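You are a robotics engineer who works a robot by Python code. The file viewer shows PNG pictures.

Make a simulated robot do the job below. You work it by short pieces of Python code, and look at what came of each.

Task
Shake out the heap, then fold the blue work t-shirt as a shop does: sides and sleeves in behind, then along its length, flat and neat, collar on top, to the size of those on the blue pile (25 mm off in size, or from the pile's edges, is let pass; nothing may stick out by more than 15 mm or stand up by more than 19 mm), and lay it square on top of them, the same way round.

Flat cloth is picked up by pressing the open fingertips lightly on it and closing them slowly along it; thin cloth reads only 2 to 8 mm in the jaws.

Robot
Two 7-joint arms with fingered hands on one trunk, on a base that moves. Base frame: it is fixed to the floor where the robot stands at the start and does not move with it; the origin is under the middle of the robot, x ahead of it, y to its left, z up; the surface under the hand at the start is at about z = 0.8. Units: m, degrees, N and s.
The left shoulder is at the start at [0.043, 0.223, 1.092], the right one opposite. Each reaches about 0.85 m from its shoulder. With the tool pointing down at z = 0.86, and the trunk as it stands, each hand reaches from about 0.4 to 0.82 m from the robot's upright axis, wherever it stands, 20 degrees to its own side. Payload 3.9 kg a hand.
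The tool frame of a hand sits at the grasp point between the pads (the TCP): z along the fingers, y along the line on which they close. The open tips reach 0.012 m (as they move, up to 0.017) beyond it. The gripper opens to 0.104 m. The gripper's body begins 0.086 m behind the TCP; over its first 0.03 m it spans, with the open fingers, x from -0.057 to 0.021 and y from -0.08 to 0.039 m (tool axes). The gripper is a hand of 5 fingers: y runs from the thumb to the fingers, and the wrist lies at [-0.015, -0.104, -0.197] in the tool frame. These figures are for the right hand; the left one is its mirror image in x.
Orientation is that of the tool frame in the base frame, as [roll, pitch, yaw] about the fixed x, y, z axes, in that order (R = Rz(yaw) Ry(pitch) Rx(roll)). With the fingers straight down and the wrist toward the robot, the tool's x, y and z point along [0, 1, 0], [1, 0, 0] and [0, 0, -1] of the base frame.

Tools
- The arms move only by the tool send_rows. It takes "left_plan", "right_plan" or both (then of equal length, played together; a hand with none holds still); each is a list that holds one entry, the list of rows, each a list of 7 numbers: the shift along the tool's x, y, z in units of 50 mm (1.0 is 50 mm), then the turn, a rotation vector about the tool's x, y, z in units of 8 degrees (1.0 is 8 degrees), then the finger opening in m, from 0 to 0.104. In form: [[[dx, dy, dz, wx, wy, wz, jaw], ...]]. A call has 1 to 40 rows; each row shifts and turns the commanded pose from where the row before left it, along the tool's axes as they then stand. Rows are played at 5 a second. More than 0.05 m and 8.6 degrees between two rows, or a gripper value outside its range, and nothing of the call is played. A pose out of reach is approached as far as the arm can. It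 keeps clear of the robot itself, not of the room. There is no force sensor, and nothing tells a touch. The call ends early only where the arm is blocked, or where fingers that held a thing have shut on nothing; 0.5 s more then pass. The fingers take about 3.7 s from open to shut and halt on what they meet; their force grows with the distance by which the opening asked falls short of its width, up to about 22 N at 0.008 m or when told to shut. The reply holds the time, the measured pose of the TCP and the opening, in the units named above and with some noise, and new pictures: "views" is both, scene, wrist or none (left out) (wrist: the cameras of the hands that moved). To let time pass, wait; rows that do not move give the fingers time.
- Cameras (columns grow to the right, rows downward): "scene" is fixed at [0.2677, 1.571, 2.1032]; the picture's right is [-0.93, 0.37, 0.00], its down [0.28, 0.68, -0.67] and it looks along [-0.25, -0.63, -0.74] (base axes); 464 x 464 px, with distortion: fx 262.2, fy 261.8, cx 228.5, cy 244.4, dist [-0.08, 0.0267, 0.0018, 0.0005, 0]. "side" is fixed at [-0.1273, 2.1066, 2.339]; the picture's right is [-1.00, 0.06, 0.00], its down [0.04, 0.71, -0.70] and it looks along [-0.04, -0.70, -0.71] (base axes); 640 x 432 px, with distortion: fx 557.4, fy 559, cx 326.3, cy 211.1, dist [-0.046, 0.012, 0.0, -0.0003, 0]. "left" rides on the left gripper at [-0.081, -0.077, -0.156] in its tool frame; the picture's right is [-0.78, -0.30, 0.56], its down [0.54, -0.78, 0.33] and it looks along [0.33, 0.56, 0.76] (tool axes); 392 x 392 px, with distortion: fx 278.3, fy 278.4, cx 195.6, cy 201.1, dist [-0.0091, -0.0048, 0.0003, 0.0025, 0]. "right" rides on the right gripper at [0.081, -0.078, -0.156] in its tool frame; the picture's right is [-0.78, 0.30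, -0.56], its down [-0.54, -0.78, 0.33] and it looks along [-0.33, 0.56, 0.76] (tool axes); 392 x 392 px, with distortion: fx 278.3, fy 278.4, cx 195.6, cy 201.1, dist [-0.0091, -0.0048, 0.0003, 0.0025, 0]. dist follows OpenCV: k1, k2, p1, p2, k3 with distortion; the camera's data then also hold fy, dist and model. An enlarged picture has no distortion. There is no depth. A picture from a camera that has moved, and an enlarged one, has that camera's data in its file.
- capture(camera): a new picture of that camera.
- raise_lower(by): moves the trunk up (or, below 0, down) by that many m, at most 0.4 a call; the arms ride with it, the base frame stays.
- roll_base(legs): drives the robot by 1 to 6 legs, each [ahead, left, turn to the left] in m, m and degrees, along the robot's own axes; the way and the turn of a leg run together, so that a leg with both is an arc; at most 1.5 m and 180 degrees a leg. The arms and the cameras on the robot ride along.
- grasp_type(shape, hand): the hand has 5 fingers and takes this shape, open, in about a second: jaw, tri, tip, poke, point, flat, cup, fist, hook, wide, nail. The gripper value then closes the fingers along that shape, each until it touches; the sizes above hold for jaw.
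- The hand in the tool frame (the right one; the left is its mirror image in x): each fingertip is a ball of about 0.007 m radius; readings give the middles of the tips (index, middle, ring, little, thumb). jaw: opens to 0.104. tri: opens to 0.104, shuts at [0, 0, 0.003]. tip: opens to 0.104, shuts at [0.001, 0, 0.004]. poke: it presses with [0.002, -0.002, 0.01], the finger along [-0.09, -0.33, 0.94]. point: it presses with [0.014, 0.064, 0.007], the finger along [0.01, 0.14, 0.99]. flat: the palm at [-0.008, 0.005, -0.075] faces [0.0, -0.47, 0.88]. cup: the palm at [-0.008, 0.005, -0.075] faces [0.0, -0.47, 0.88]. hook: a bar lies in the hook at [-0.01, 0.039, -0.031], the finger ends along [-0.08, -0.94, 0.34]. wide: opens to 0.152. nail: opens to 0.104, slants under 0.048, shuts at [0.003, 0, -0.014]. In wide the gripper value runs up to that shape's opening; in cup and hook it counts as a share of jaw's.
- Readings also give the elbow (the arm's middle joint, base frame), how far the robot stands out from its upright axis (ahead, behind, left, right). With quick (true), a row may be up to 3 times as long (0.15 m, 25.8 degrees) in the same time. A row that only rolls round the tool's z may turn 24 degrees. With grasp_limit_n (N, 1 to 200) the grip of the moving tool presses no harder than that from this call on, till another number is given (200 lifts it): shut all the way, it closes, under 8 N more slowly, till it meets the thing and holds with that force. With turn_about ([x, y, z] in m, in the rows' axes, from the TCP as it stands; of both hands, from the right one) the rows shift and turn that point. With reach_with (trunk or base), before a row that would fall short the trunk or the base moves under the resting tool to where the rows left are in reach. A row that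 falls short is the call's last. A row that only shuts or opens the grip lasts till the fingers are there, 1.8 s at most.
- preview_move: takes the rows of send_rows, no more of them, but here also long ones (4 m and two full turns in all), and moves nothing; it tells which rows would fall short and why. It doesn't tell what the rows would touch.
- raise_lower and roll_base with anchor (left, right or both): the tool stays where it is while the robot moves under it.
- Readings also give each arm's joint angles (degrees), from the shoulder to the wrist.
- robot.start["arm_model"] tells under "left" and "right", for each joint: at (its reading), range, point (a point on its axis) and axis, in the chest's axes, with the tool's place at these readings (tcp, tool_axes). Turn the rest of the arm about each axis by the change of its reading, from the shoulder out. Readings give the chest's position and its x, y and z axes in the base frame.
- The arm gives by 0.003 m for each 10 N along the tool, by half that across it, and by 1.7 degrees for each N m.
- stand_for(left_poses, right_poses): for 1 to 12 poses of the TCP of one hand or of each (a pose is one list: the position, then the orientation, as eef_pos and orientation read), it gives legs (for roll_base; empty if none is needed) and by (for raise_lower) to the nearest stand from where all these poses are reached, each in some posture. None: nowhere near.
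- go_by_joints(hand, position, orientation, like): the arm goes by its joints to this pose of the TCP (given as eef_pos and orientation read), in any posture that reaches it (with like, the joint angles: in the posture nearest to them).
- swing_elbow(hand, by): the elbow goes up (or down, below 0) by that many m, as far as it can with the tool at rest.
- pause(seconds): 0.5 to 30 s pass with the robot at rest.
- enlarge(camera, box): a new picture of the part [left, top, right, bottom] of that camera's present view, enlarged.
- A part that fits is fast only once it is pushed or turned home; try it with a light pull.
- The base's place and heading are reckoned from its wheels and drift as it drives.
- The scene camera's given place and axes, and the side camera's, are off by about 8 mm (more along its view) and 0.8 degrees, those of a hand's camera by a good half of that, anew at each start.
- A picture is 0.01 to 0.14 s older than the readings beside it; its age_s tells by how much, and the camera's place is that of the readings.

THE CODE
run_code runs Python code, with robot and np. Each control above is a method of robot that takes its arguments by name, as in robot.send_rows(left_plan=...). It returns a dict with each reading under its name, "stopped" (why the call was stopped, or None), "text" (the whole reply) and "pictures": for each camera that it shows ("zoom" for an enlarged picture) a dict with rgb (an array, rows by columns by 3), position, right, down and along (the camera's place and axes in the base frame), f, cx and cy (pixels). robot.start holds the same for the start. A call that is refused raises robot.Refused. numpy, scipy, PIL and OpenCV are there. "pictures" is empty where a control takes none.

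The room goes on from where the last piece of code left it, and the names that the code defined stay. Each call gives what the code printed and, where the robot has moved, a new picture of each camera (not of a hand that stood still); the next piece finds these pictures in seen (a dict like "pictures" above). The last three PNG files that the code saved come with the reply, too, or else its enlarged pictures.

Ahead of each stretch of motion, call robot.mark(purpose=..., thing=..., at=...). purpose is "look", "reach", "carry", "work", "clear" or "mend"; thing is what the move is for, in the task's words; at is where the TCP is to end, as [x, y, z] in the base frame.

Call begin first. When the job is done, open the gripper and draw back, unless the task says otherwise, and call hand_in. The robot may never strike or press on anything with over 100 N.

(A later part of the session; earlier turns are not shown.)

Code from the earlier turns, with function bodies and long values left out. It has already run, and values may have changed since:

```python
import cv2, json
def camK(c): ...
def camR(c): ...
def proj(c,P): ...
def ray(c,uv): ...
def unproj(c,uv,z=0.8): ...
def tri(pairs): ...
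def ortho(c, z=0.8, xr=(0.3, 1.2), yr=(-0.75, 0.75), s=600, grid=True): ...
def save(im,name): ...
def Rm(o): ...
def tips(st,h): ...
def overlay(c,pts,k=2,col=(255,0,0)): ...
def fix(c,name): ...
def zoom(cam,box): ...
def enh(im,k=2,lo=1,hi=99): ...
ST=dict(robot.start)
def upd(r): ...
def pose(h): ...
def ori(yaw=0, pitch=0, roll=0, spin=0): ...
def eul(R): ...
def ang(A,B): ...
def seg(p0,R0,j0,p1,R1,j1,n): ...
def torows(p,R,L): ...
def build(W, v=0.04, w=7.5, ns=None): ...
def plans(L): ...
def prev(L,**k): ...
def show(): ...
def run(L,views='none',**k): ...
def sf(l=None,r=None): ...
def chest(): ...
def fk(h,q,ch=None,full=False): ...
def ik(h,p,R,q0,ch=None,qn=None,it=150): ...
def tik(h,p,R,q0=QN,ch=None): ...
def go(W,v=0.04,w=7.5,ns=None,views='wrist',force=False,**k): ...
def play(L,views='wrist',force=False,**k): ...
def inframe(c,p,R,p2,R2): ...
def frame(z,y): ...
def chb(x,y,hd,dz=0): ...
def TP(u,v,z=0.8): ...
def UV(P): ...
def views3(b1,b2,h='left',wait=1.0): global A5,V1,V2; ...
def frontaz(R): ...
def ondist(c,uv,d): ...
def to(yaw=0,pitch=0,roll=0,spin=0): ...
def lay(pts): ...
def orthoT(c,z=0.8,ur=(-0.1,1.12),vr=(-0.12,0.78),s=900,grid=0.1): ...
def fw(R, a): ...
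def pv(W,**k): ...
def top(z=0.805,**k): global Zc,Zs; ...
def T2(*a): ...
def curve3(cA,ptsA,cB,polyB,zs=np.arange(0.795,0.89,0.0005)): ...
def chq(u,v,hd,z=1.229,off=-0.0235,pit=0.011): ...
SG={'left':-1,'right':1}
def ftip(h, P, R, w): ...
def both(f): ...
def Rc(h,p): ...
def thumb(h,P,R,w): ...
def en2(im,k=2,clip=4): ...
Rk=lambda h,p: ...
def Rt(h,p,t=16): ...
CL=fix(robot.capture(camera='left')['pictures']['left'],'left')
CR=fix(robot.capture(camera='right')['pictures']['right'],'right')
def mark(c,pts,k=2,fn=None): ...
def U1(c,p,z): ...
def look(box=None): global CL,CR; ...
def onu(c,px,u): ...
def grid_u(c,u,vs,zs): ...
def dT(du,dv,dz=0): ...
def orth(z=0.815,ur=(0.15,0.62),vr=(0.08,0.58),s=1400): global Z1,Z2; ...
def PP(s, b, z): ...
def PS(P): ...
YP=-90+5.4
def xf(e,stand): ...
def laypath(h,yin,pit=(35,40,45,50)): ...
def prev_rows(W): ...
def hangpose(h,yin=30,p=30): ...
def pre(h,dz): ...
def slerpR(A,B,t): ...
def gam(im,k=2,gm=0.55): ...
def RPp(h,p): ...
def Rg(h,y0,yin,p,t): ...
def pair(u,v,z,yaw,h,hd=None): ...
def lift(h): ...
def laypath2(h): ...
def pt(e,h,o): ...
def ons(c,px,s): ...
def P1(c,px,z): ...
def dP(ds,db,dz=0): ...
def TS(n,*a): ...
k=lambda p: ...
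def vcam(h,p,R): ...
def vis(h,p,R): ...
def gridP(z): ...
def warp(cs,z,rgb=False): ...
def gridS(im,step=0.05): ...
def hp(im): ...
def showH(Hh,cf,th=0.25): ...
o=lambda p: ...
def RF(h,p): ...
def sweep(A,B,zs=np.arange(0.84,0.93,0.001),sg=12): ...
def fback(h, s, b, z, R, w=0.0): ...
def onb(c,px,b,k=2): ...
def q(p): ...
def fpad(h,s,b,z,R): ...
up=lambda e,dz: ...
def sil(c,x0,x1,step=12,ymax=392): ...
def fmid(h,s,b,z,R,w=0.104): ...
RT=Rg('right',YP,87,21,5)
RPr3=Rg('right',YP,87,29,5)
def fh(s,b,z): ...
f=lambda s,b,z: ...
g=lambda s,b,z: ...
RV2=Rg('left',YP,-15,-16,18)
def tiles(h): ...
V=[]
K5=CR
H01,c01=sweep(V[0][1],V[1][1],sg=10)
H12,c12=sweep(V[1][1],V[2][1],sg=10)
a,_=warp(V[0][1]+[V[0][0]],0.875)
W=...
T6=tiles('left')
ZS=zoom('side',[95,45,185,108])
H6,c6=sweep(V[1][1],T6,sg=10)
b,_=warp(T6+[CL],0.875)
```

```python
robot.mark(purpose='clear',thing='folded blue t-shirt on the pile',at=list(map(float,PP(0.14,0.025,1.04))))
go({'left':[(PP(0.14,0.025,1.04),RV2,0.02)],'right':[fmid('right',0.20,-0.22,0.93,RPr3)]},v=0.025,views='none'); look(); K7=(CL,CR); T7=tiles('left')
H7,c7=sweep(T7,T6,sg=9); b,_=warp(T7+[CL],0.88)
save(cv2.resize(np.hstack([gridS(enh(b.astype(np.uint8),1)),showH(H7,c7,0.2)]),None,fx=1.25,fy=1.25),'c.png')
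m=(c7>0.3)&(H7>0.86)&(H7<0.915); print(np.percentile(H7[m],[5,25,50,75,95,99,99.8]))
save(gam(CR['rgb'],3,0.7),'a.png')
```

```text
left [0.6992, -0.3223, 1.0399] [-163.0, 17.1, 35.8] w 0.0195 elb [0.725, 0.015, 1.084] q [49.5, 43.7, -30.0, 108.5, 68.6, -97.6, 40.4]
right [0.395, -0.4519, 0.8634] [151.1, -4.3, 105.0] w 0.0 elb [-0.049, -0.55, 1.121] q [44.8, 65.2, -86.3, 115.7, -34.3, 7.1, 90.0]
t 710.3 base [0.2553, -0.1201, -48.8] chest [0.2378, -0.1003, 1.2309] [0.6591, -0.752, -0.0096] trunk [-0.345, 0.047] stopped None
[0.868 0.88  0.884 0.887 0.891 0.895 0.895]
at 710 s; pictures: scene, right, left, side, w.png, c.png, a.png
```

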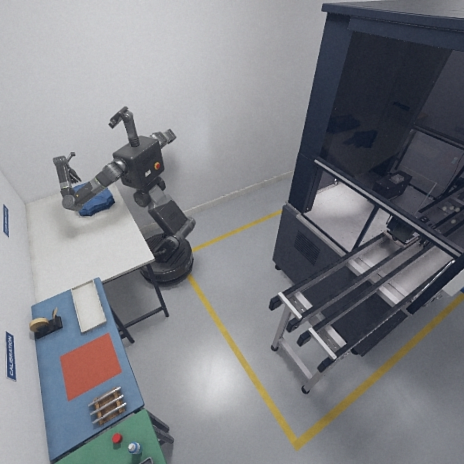

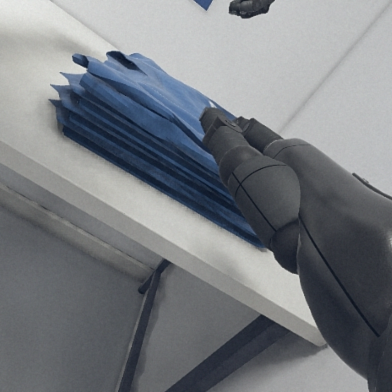

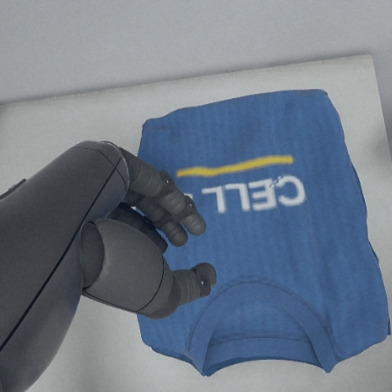

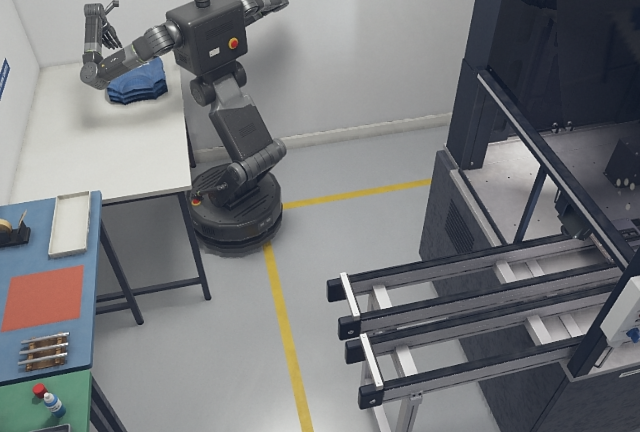

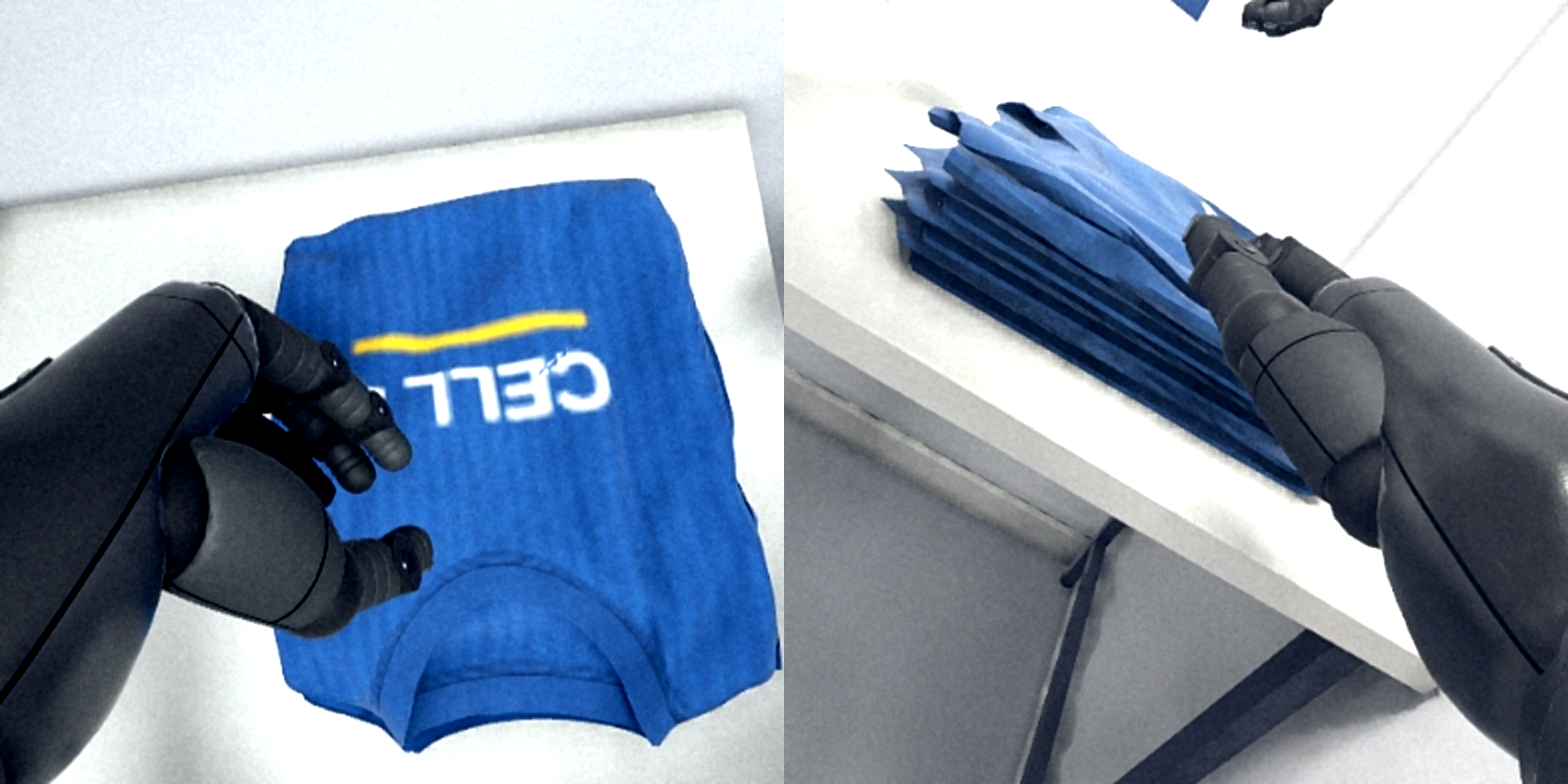

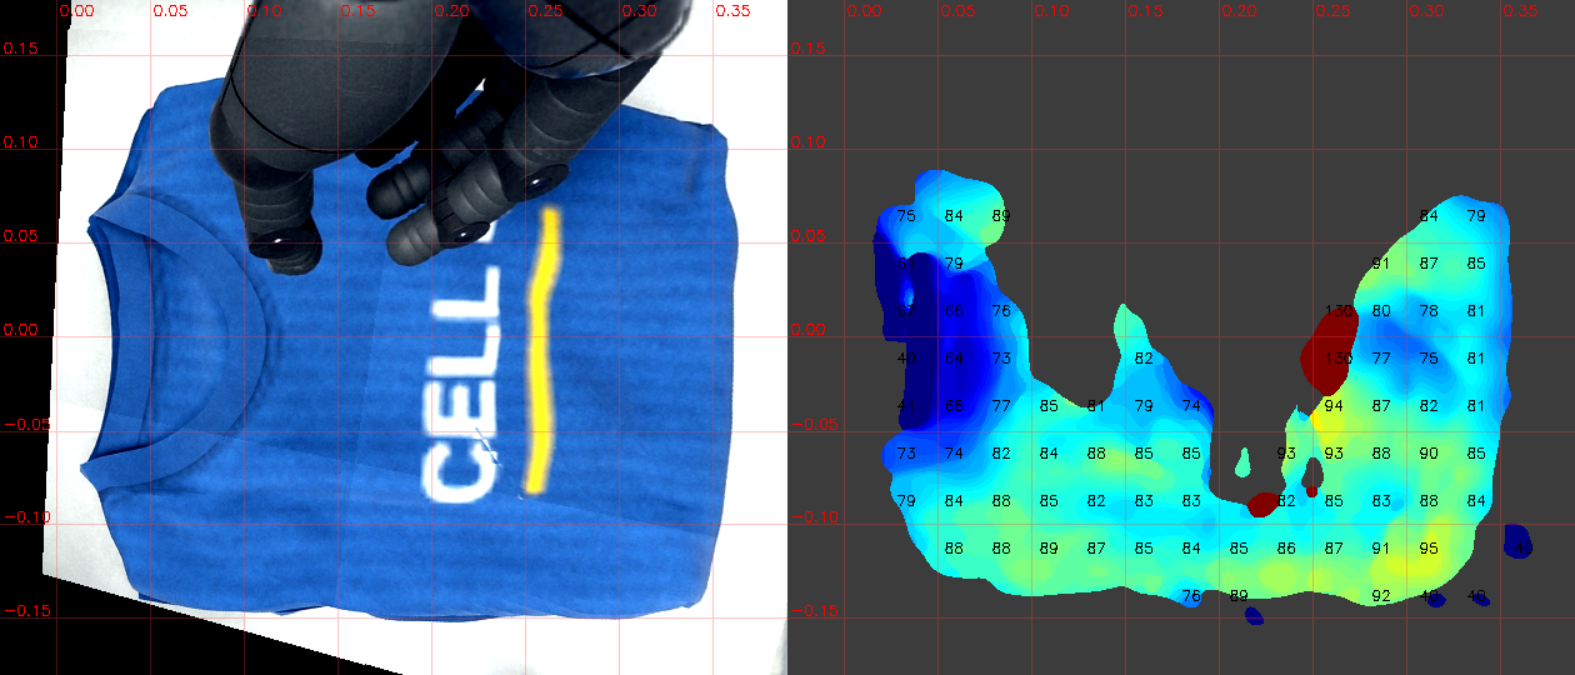

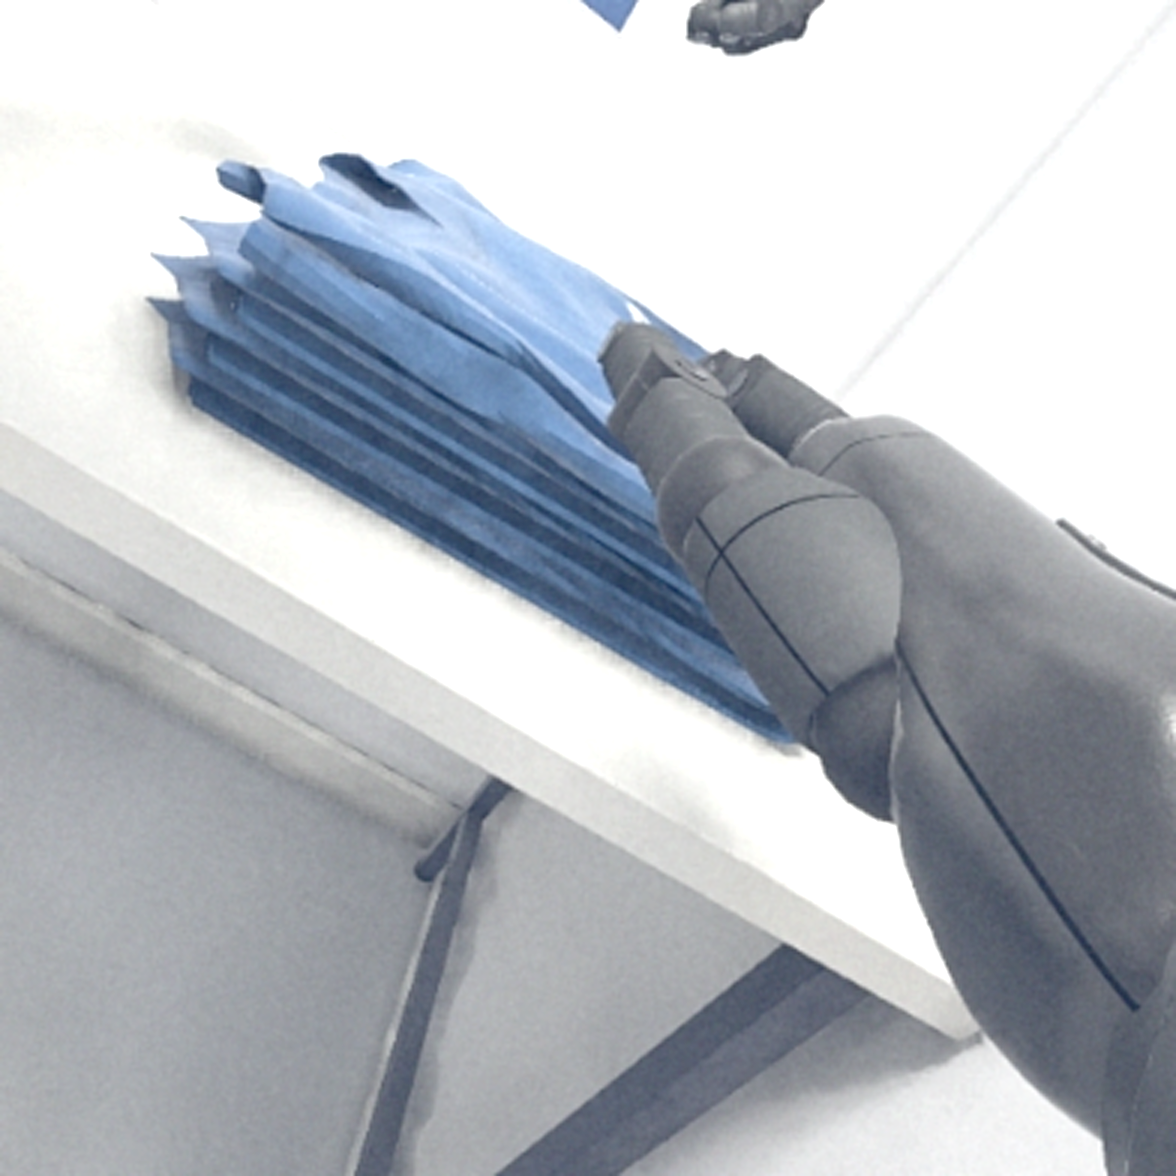

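```python
pR,RR=pose('right')
robot.mark(purpose='clear',thing='folded blue t-shirt on the pile',at=list(map(float,PP(0.12,0.22,1.04))))
go({'left':[(PP(0.14,0.12,1.04),RV2,0.03)],'right':[(pR+dP(0,-0.01,0.07),RR,0.104)]},v=0.03,views='none'); look(); T8=tiles('left'); K8=CL
go({'left':[(PP(0.13,0.19,1.04),RV2,0.06)],'right':[(pR+dP(0,-0.02,0.13),slerpR(RR,Rg('right',YP,60,15,0),0.6),0.104)]},v=0.03,views='none'); look(); T9=tiles('left')
H9,c9=sweep(T8,T9,sg=9); b,_=warp(T9+[CL],0.878)
save(cv2.resize(np.hstack([gridS(enh(b.astype(np.uint8),1)),showH(H9,c9,0.2)]),None,fx=1.25,fy=1.25),'c.png')
m=(c9>0.3)&(H9>0.86)&(H9<0.915); print(np.percentile(H9[m],[5,25,50,75,95,99,99.8]))
```

```text
left [0.7905, -0.2981, 1.0396] [-163.3, 17.4, 35.6] w 0.0281 elb [0.733, 0.033, 1.101] q [51.3, 47.8, -26.9, 93.4, 71.9, -95.1, 24.1]
right [0.3847, -0.4543, 0.9333] [151.1, -4.3, 105.0] w 0.0 elb [-0.065, -0.558, 1.179] q [66.2, 72.4, -100.8, 125.4, -44.0, 6.1, 108.8]
t 712.5 base [0.2553, -0.1201, -48.8] chest [0.238, -0.1004, 1.2303] [0.6591, -0.752, -0.0099] trunk [-0.345, 0.047] stopped None
left [0.8567, -0.2683, 1.0401] [-163.3, 17.5, 35.5] w 0.0584 elb [0.738, 0.0389, 1.116] q [54.2, 49.9, -25.9, 80.6, 73.5, -94.7, 11.5]
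right [0.3762, -0.4568, 0.9932] [159.6, -2.8, 87.1] w 0.0 elb [-0.042, -0.57, 1.281] q [118.6, 67.0, -146.1, 142.7, 3.0, -24.2, 85.6]
t 713.9 base [0.2553, -0.1201, -48.8] chest [0.2383, -0.1003, 1.2306] [0.6591, -0.752, -0.0099] trunk [-0.345, 0.047] stopped None
[0.876 0.883 0.888 0.893 0.897 0.899 0.9  ]
at 714 s; pictures: scene, right, left, side, w.png, c.png
```

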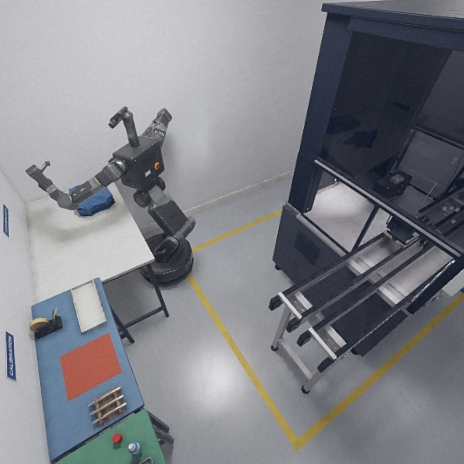

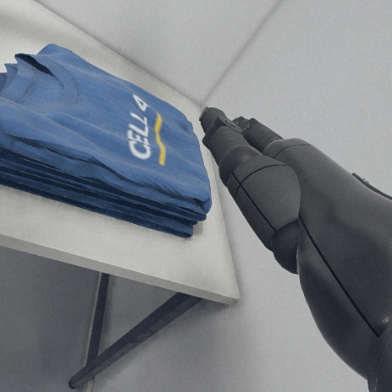

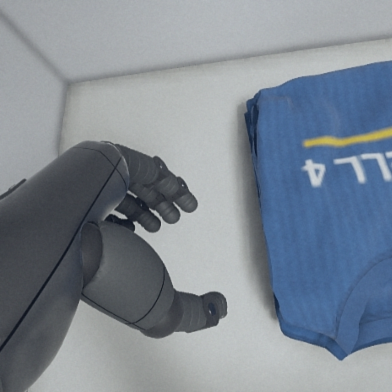

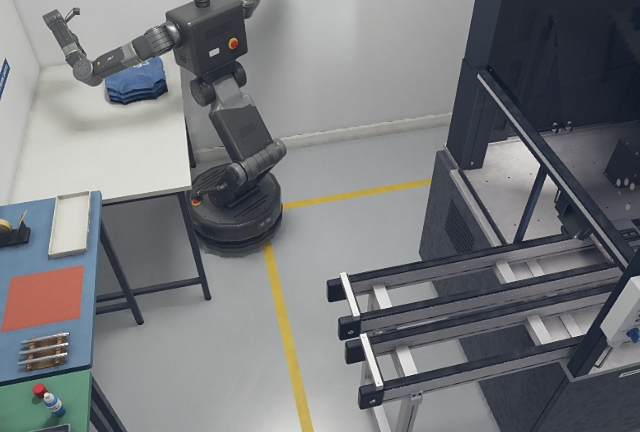

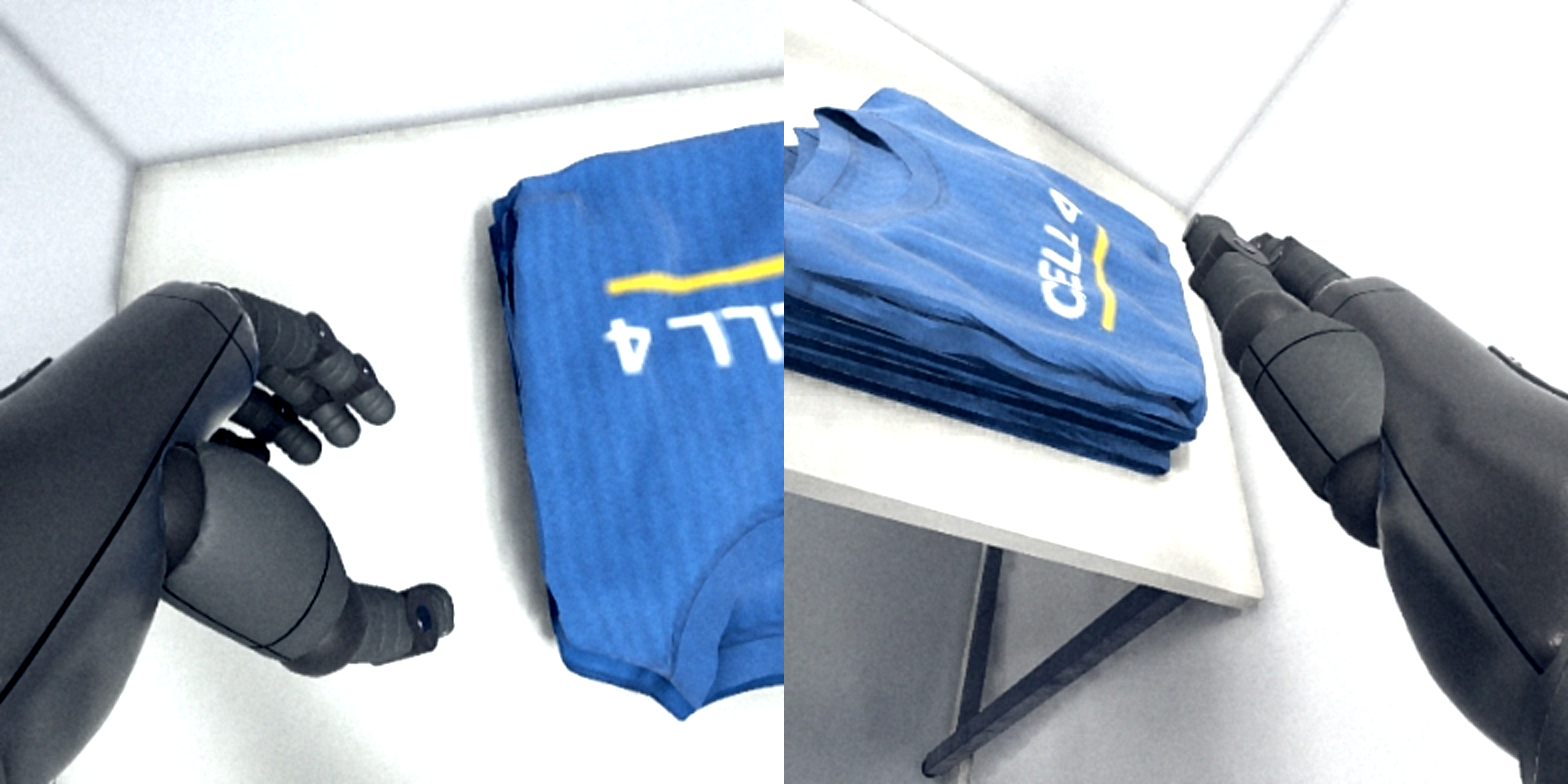

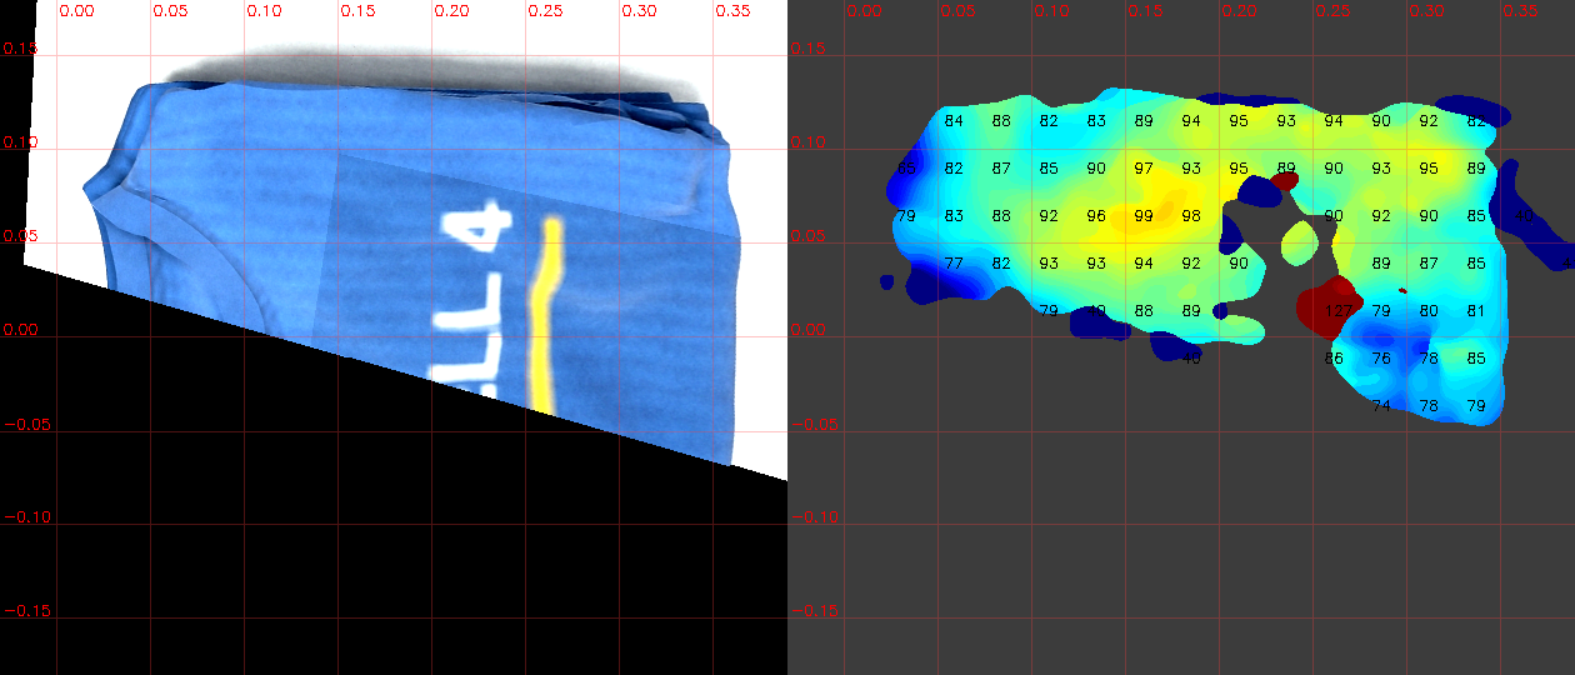

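```python
RQ=Rg('right',YP,84,25,5)
q_=lambda s,b,z:fmid('right',s,b,z,RQ)
e=q_(0.163,0.092,0.880)
print(PS(np.array([e[0]+e[1]@np.array(t) for t in ST['right_fingertips']+[[-0.008,0.005,-0.075],[-0.015,-0.104,-0.197],[0.081,-0.078,-0.156]]])).round(3))
W={'right':[q_(0.18,-0.05,0.96),q_(0.163,0.092,0.93),e,e]}
pv(W)
robot.mark(purpose='work',thing='hump in the blue t-shirt, patted flat',at=list(map(float,e[0])))
r=go(W,v=[0.04,0.035,0.008,0.01],ns=[0,0,0,4],views='none')
print(PS(tips(ST,'right')).round(3)); look()
ZS=zoom('side',[95,45,185,108]); save(gam(ZS['rgb'],2,0.8),'b.png')
```

```text
[[ 0.139  0.083  0.883]
 [ 0.162  0.092  0.88 ]
 [ 0.182  0.08   0.878]
 [ 0.204  0.055  0.88 ]
 [ 0.108  0.039  0.889]
 [ 0.152 -0.022  0.888]
 [ 0.154 -0.173  0.952]
 [ 0.059 -0.126  0.933]]
['every row is in reach']
left [0.8572, -0.268, 1.0397] [-163.3, 17.5, 35.5] w 0.0584 elb [0.738, 0.0389, 1.116] q [54.2, 49.9, -25.8, 80.9, 73.4, -94.9, 11.8]
right [0.6824, -0.3293, 0.8191] [154.7, -4.3, 101.8] w 0.0 elb [0.272, -0.516, 1.091] q [66.5, 7.8, -110.1, 79.1, -11.2, -15.9, 92.8]
t 718.6 base [0.2553, -0.1201, -48.8] chest [0.2404, -0.0995, 1.23] [0.6591, -0.752, -0.0107] trunk [-0.345, 0.047] stopped None
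[[0.139 0.083 0.883]
 [0.163 0.092 0.882]
 [0.183 0.082 0.881]
 [0.204 0.055 0.88 ]
 [0.109 0.039 0.889]]
at 719 s; pictures: scene, right, side, w.png, b.png
```

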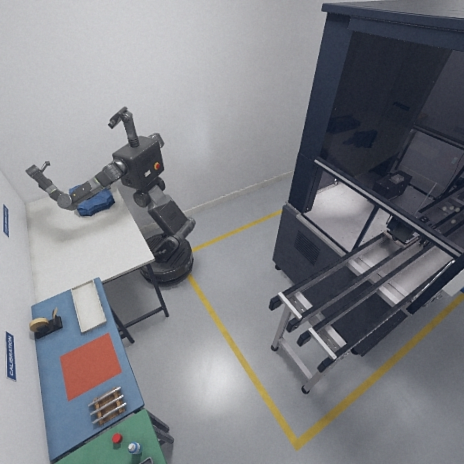

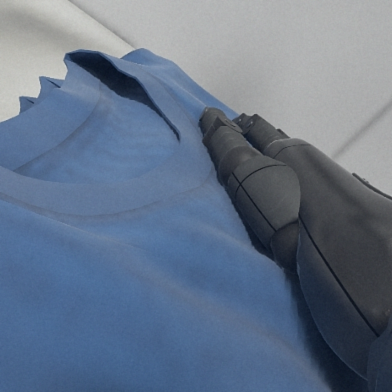

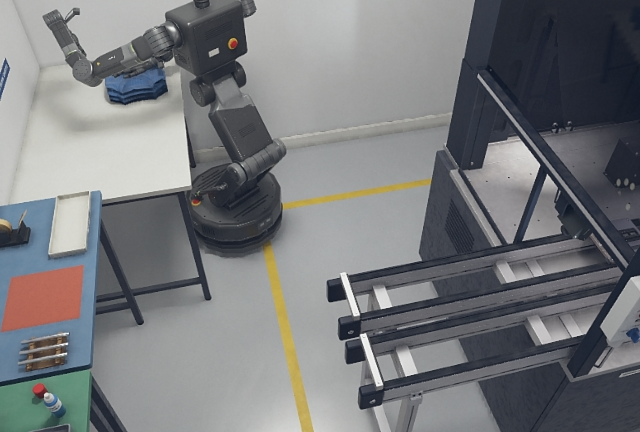

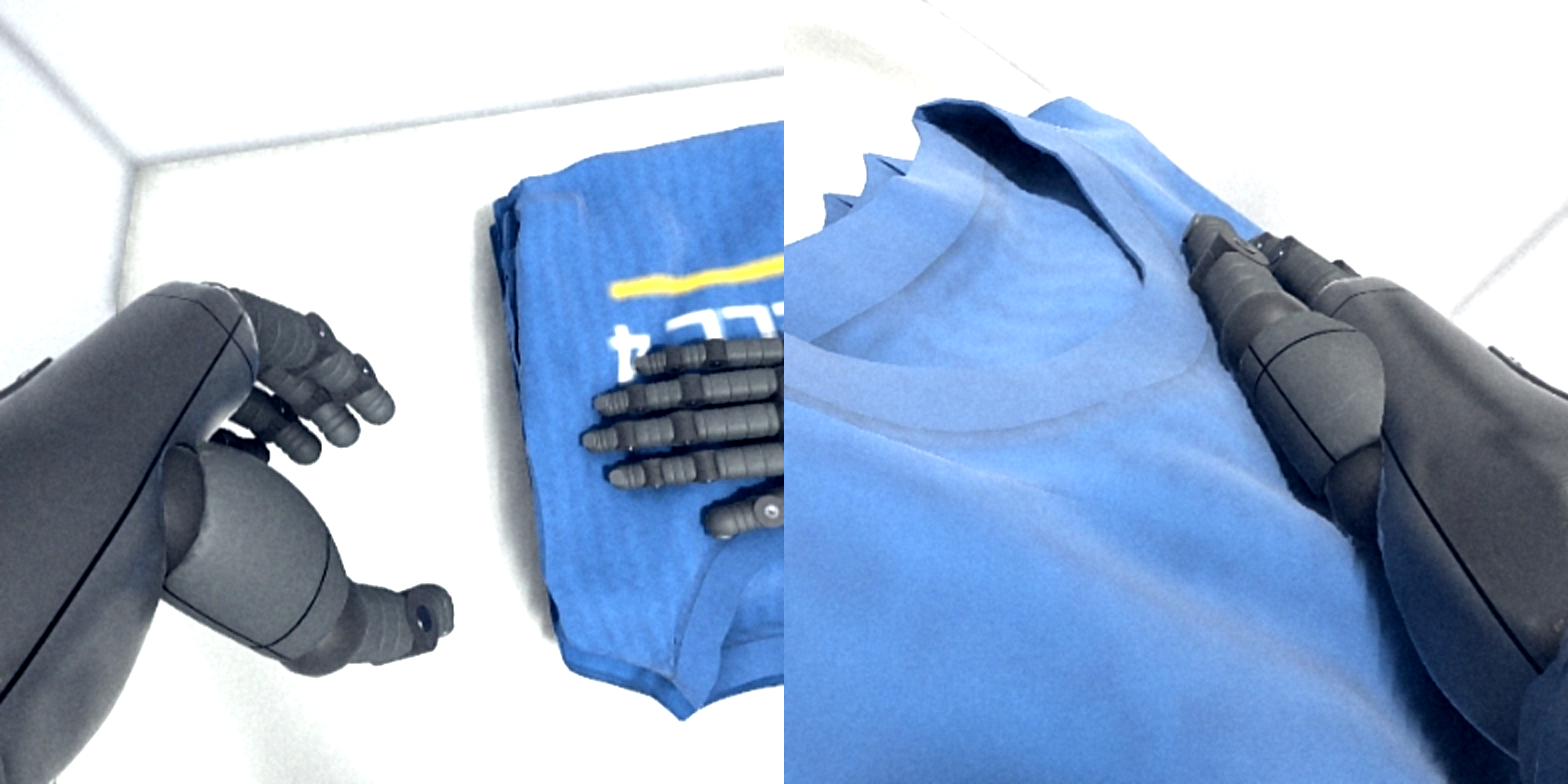

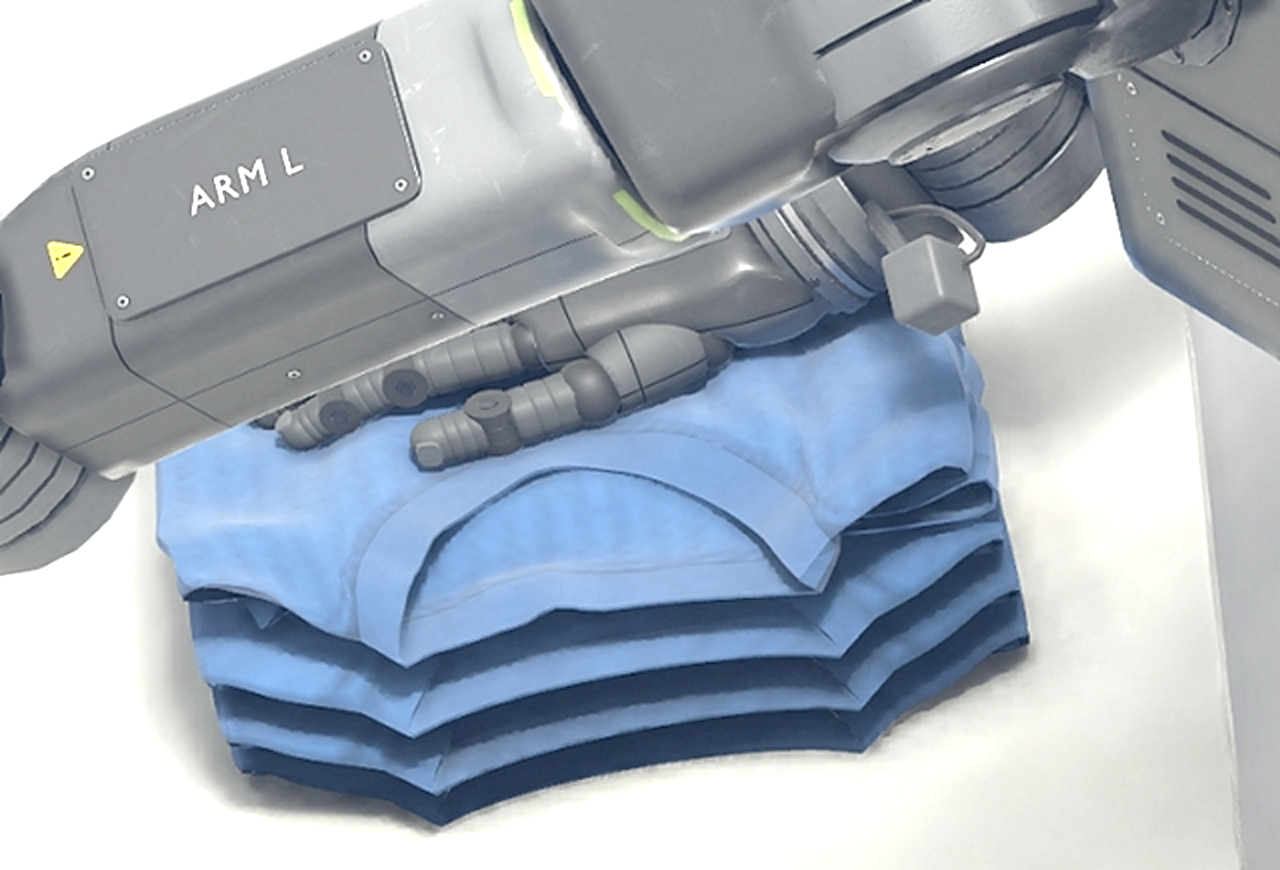

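```python
e=q_(0.163,0.092,0.877)
go({'right':[e,e,up(e,0.04)]},v=[0.003,0.01,0.008],ns=[0,4,0],views='none')
robot.mark(purpose='clear',thing='folded blue t-shirt on the pile',at=list(map(float,q_(0.24,-0.21,0.96)[0])))
go({'right':[q_(0.18,0.0,0.95),q_(0.24,-0.21,0.96)]},v=0.04,views='none')
look(); T10=tiles('left'); K10=(CL,CR)
print('now   ',' '.join('%.3f:%.3f'%tuple(onb(CR,p,0.07,1)[[0,2]]) for p in sil(CR,70,200,8)))
for c in(K7[1],K5): print('before',' '.join('%.3f:%.3f'%tuple(onb(c,p,0.07,1)[[0,2]]) for p in sil(c,100,200,8)))
save(gam(CR['rgb'],3,0.7),'a.png')
ZS=zoom('side',[95,45,185,108]); save(gam(ZS['rgb'],2,0.8),'b.png')
```

```text
left [0.8573, -0.268, 1.0397] [-163.3, 17.5, 35.5] w 0.0584 elb [0.738, 0.0389, 1.116] q [54.1, 49.9, -25.8, 81.0, 73.4, -94.8, 11.8]
right [0.6804, -0.3286, 0.8549] [155.2, -4.5, 101.8] w 0.0 elb [0.279, -0.529, 1.129] q [73.8, 8.2, -113.6, 85.0, -6.5, -18.8, 95.3]
t 722.9 base [0.2553, -0.1201, -48.8] chest [0.2406, -0.0996, 1.2311] [0.6591, -0.752, -0.0106] trunk [-0.345, 0.047] stopped None
left [0.857, -0.2684, 1.0394] [-163.3, 17.5, 35.5] w 0.0584 elb [0.738, 0.0389, 1.116] q [54.2, 49.9, -25.8, 80.6, 73.4, -94.8, 11.6]
right [0.4096, -0.4826, 0.8975] [154.9, -4.5, 101.2] w 0.0 elb [-0.024, -0.578, 1.178] q [73.5, 64.9, -110.5, 117.7, -40.0, 1.8, 108.8]
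t 725.3 base [0.2553, -0.12, -48.8] chest [0.2392, -0.1003, 1.23] [0.6591, -0.752, -0.0105] trunk [-0.345, 0.047] stopped None
now    0.015:0.868 0.024:0.876 0.037:0.878 0.046:0.886 0.055:0.897 0.068:0.898 0.080:0.902 0.094:0.900 0.109:0.899 0.124:0.898 0.138:0.899 0.153:0.900 0.168:0.900 0.182:0.903 0.197:0.905 0.213:0.905 0.230:0.905
before 0.010:0.845 0.013:0.867 0.024:0.875 0.038:0.877 0.047:0.887 0.059:0.893 0.073:0.895 0.088:0.895 0.105:0.893 0.121:0.893 0.136:0.896 0.152:0.897
before 0.065:0.893 0.077:0.894 0.090:0.896 0.105:0.894 0.120:0.893 0.133:0.894 0.147:0.896 0.160:0.898 0.175:0.899 0.190:0.900 0.217:0.882 0.221:0.901 0.236:0.902
at 725 s; pictures: scene, right, side, w.png, a.png, b.png
```

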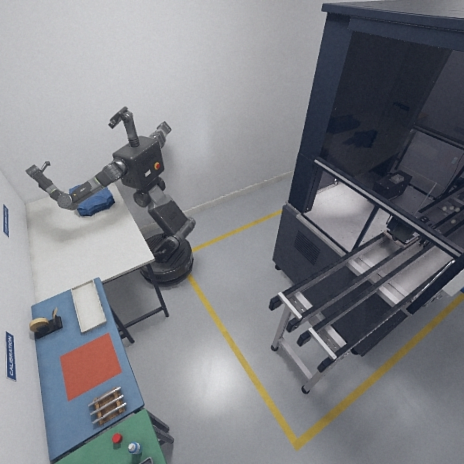

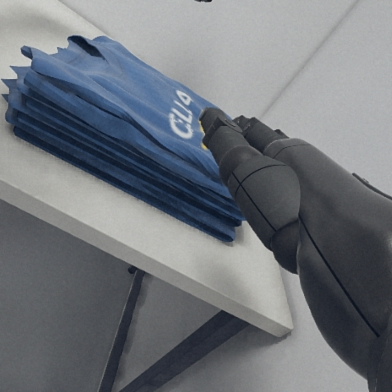

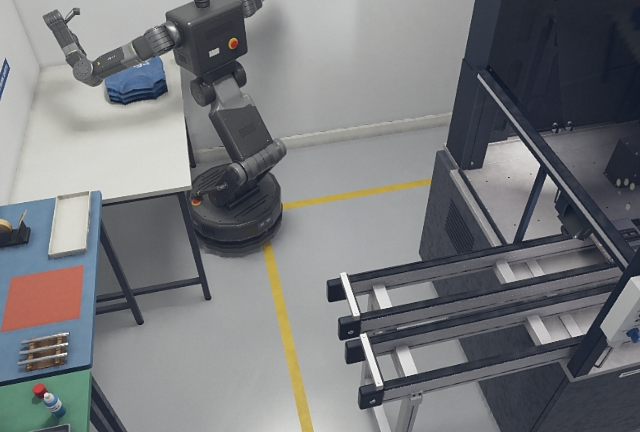

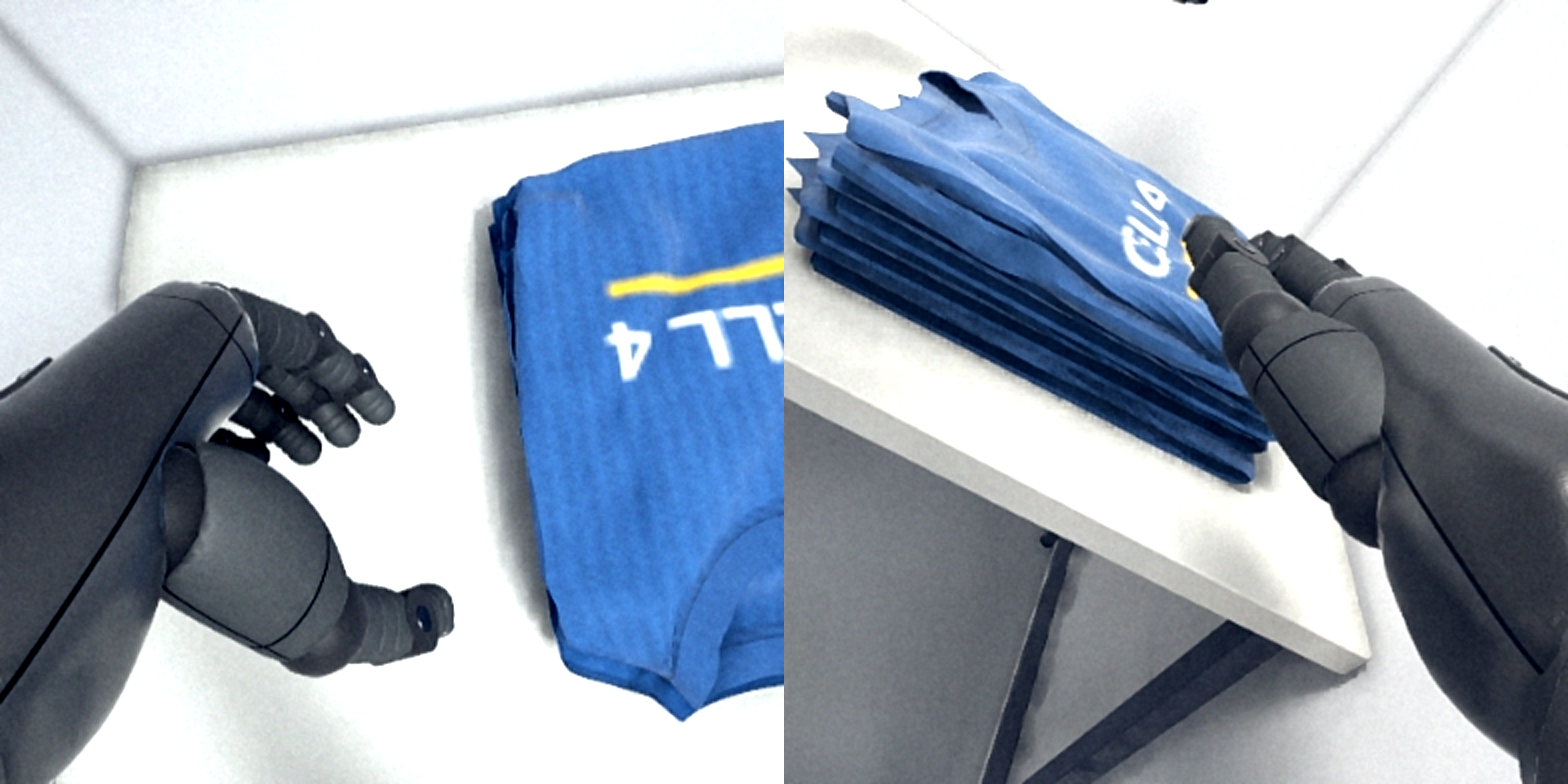

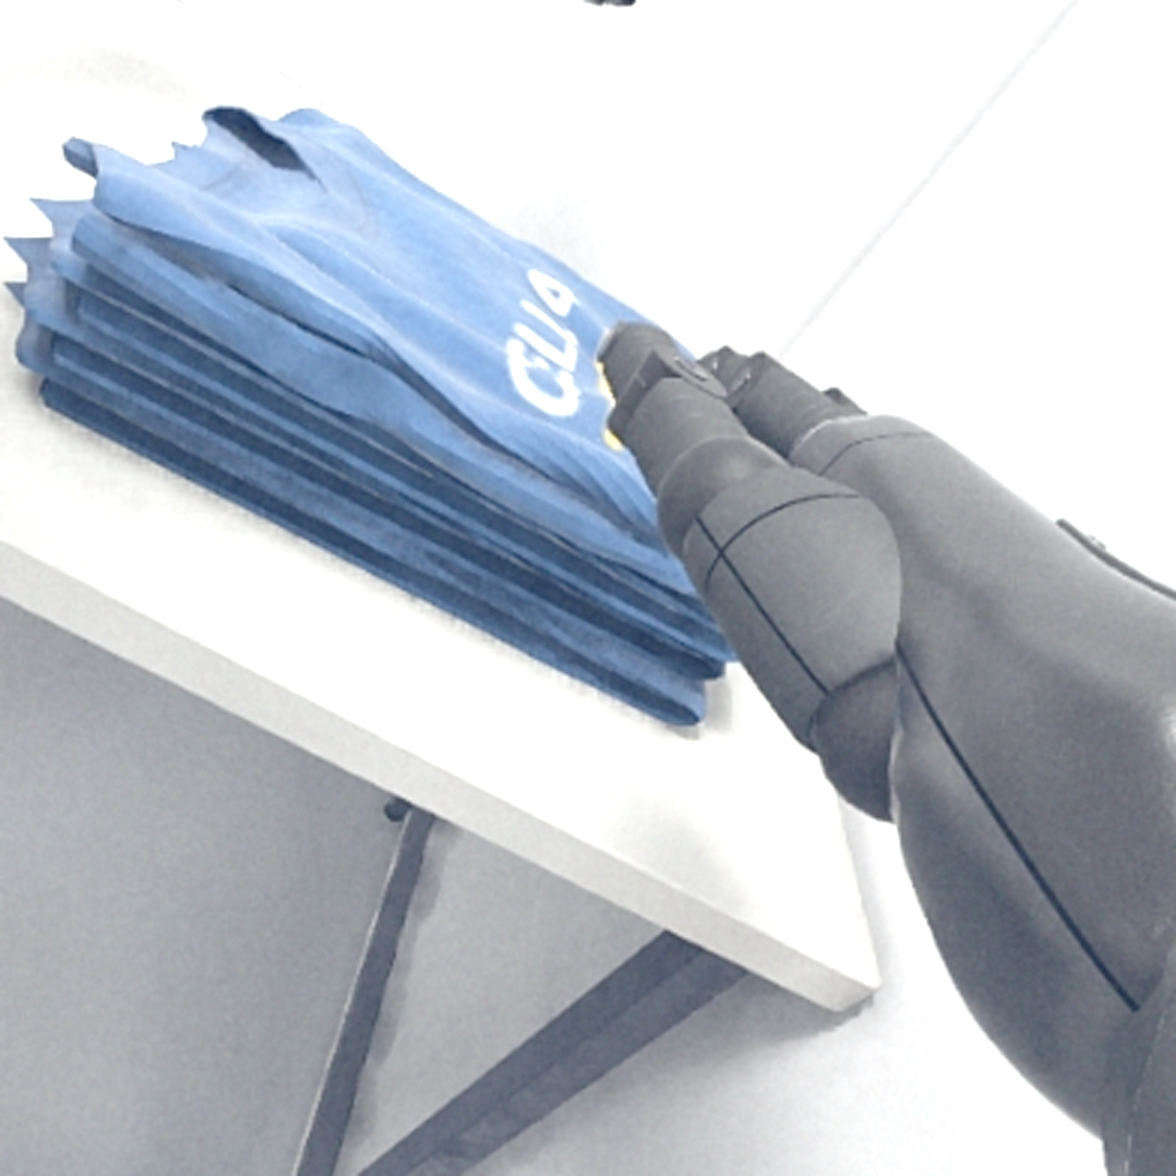

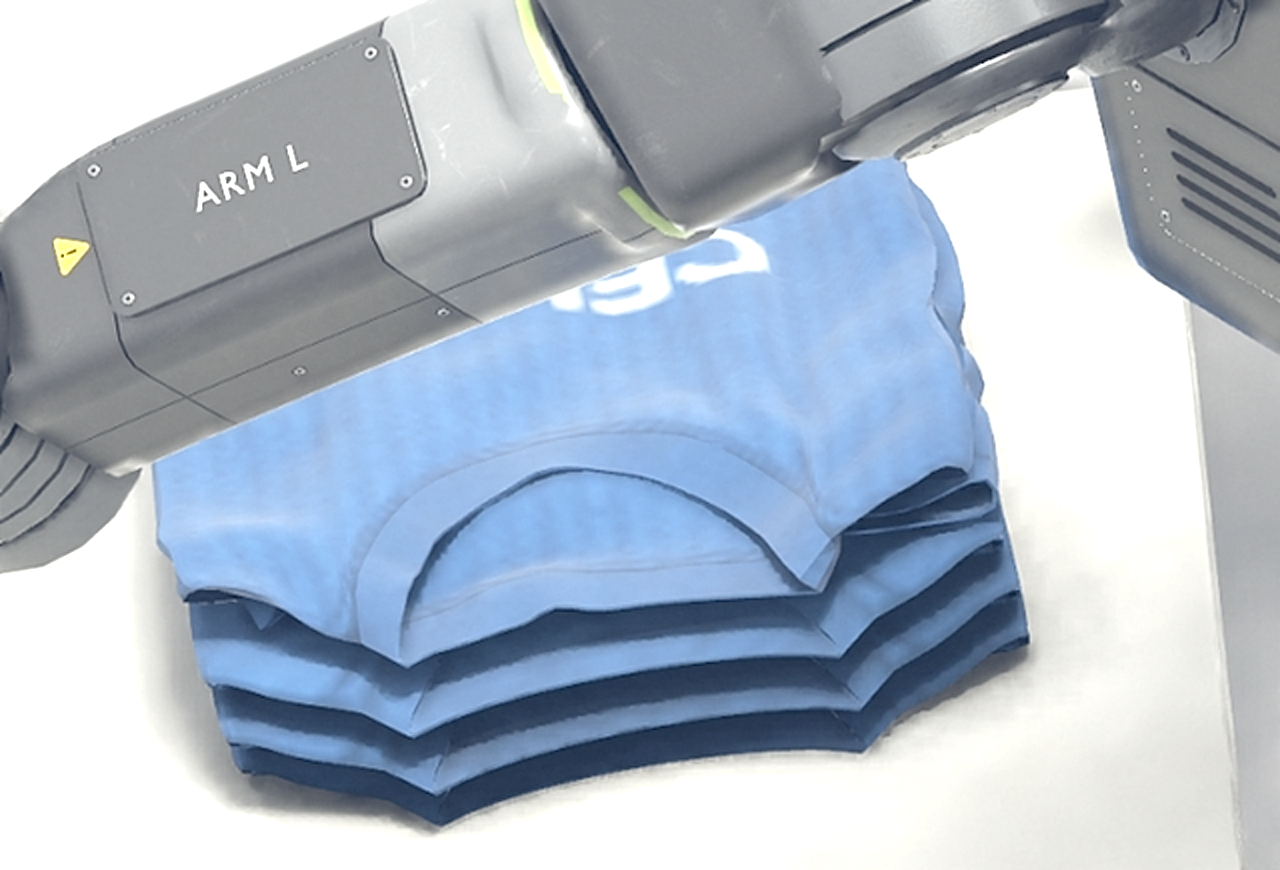

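```python
TS('4 tip',(CL,(630,380)),(CR,o((1139,181))))
pR,RR=pose('right')
robot.mark(purpose='clear',thing='folded blue t-shirt on the pile',at=list(map(float,PP(0.11,0.25,1.045))))
go({'left':[(PP(0.11,0.25,1.045),RV2,0.104)],'right':[(pR+dP(0,-0.005,0.08),RR,0.104)]},v=0.03,views='none')
r=upd(robot.grasp_type(shape='jaw',hand='right')); show()
look(); T11=tiles('left')
H11,c11=sweep(T10,T11,sg=9); b,_=warp(T11+[CL],0.878)
save(cv2.resize(np.hstack([gridS(enh(b.astype(np.uint8),1)),showH(H11,c11,0.2)]),None,fx=1.25,fy=1.25),'c.png')
m=(c11>0.3)&(H11>0.86)&(H11<0.915); print(np.percentile(H11[m],[5,25,50,75,95,99,99.8]))
ZS=zoom('side',[95,45,185,108]); save(gam(ZS['rgb'],2,0.8),'b.png')
for h in SG: print(PS(tips(ST,h)).round(3))
```

```text
4 tip [0.196 0.068 0.893] [array([0.1, 0.8]), array([0.5, 0.2])]
left [0.9075, -0.2334, 1.0459] [-162.9, 17.2, 35.8] w 0.0966 elb [0.744, 0.04, 1.133] q [58.5, 51.2, -25.6, 69.0, 73.5, -96.3, 1.0]
right [0.4049, -0.4839, 0.9775] [154.9, -4.5, 101.2] w 0.0 elb [-0.031, -0.578, 1.253] q [105.1, 66.5, -133.0, 125.9, -33.9, 1.7, 114.7]
t 726.8 base [0.2553, -0.1201, -48.8] chest [0.2388, -0.1002, 1.2301] [0.6591, -0.752, -0.0102] trunk [-0.344, 0.047] stopped None
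left [0.9074, -0.2334, 1.0458] [-162.9, 17.2, 35.8] w 0.0966 elb [0.744, 0.04, 1.133] q [58.5, 51.2, -25.6, 69.0, 73.5, -96.3, 1.0]
right [0.405, -0.4839, 0.9773] [154.9, -4.4, 101.2] w 0.0974 elb [-0.031, -0.578, 1.253] q [105.0, 66.5, -133.0, 125.9, -34.0, 1.7, 114.6]
t 727.7 base [0.2553, -0.1201, -48.8] chest [0.2388, -0.1002, 1.2301] [0.6591, -0.752, -0.0102] trunk [-0.344, 0.047] stopped None
[0.879 0.885 0.889 0.892 0.896 0.898 0.898]
[[0.163 0.256 1.029]
 [0.16  0.272 1.022]
 [0.156 0.288 1.022]
 [0.15  0.308 1.033]
 [0.055 0.233 1.061]]
[[ 0.217 -0.245  1.002]
 [ 0.233 -0.244  0.999]
 [ 0.25  -0.247  1.003]
 [ 0.267 -0.262  1.017]
 [ 0.202 -0.346  0.952]]
at 730 s; pictures: scene, right, left, side, w.png, c.png, b.png
```

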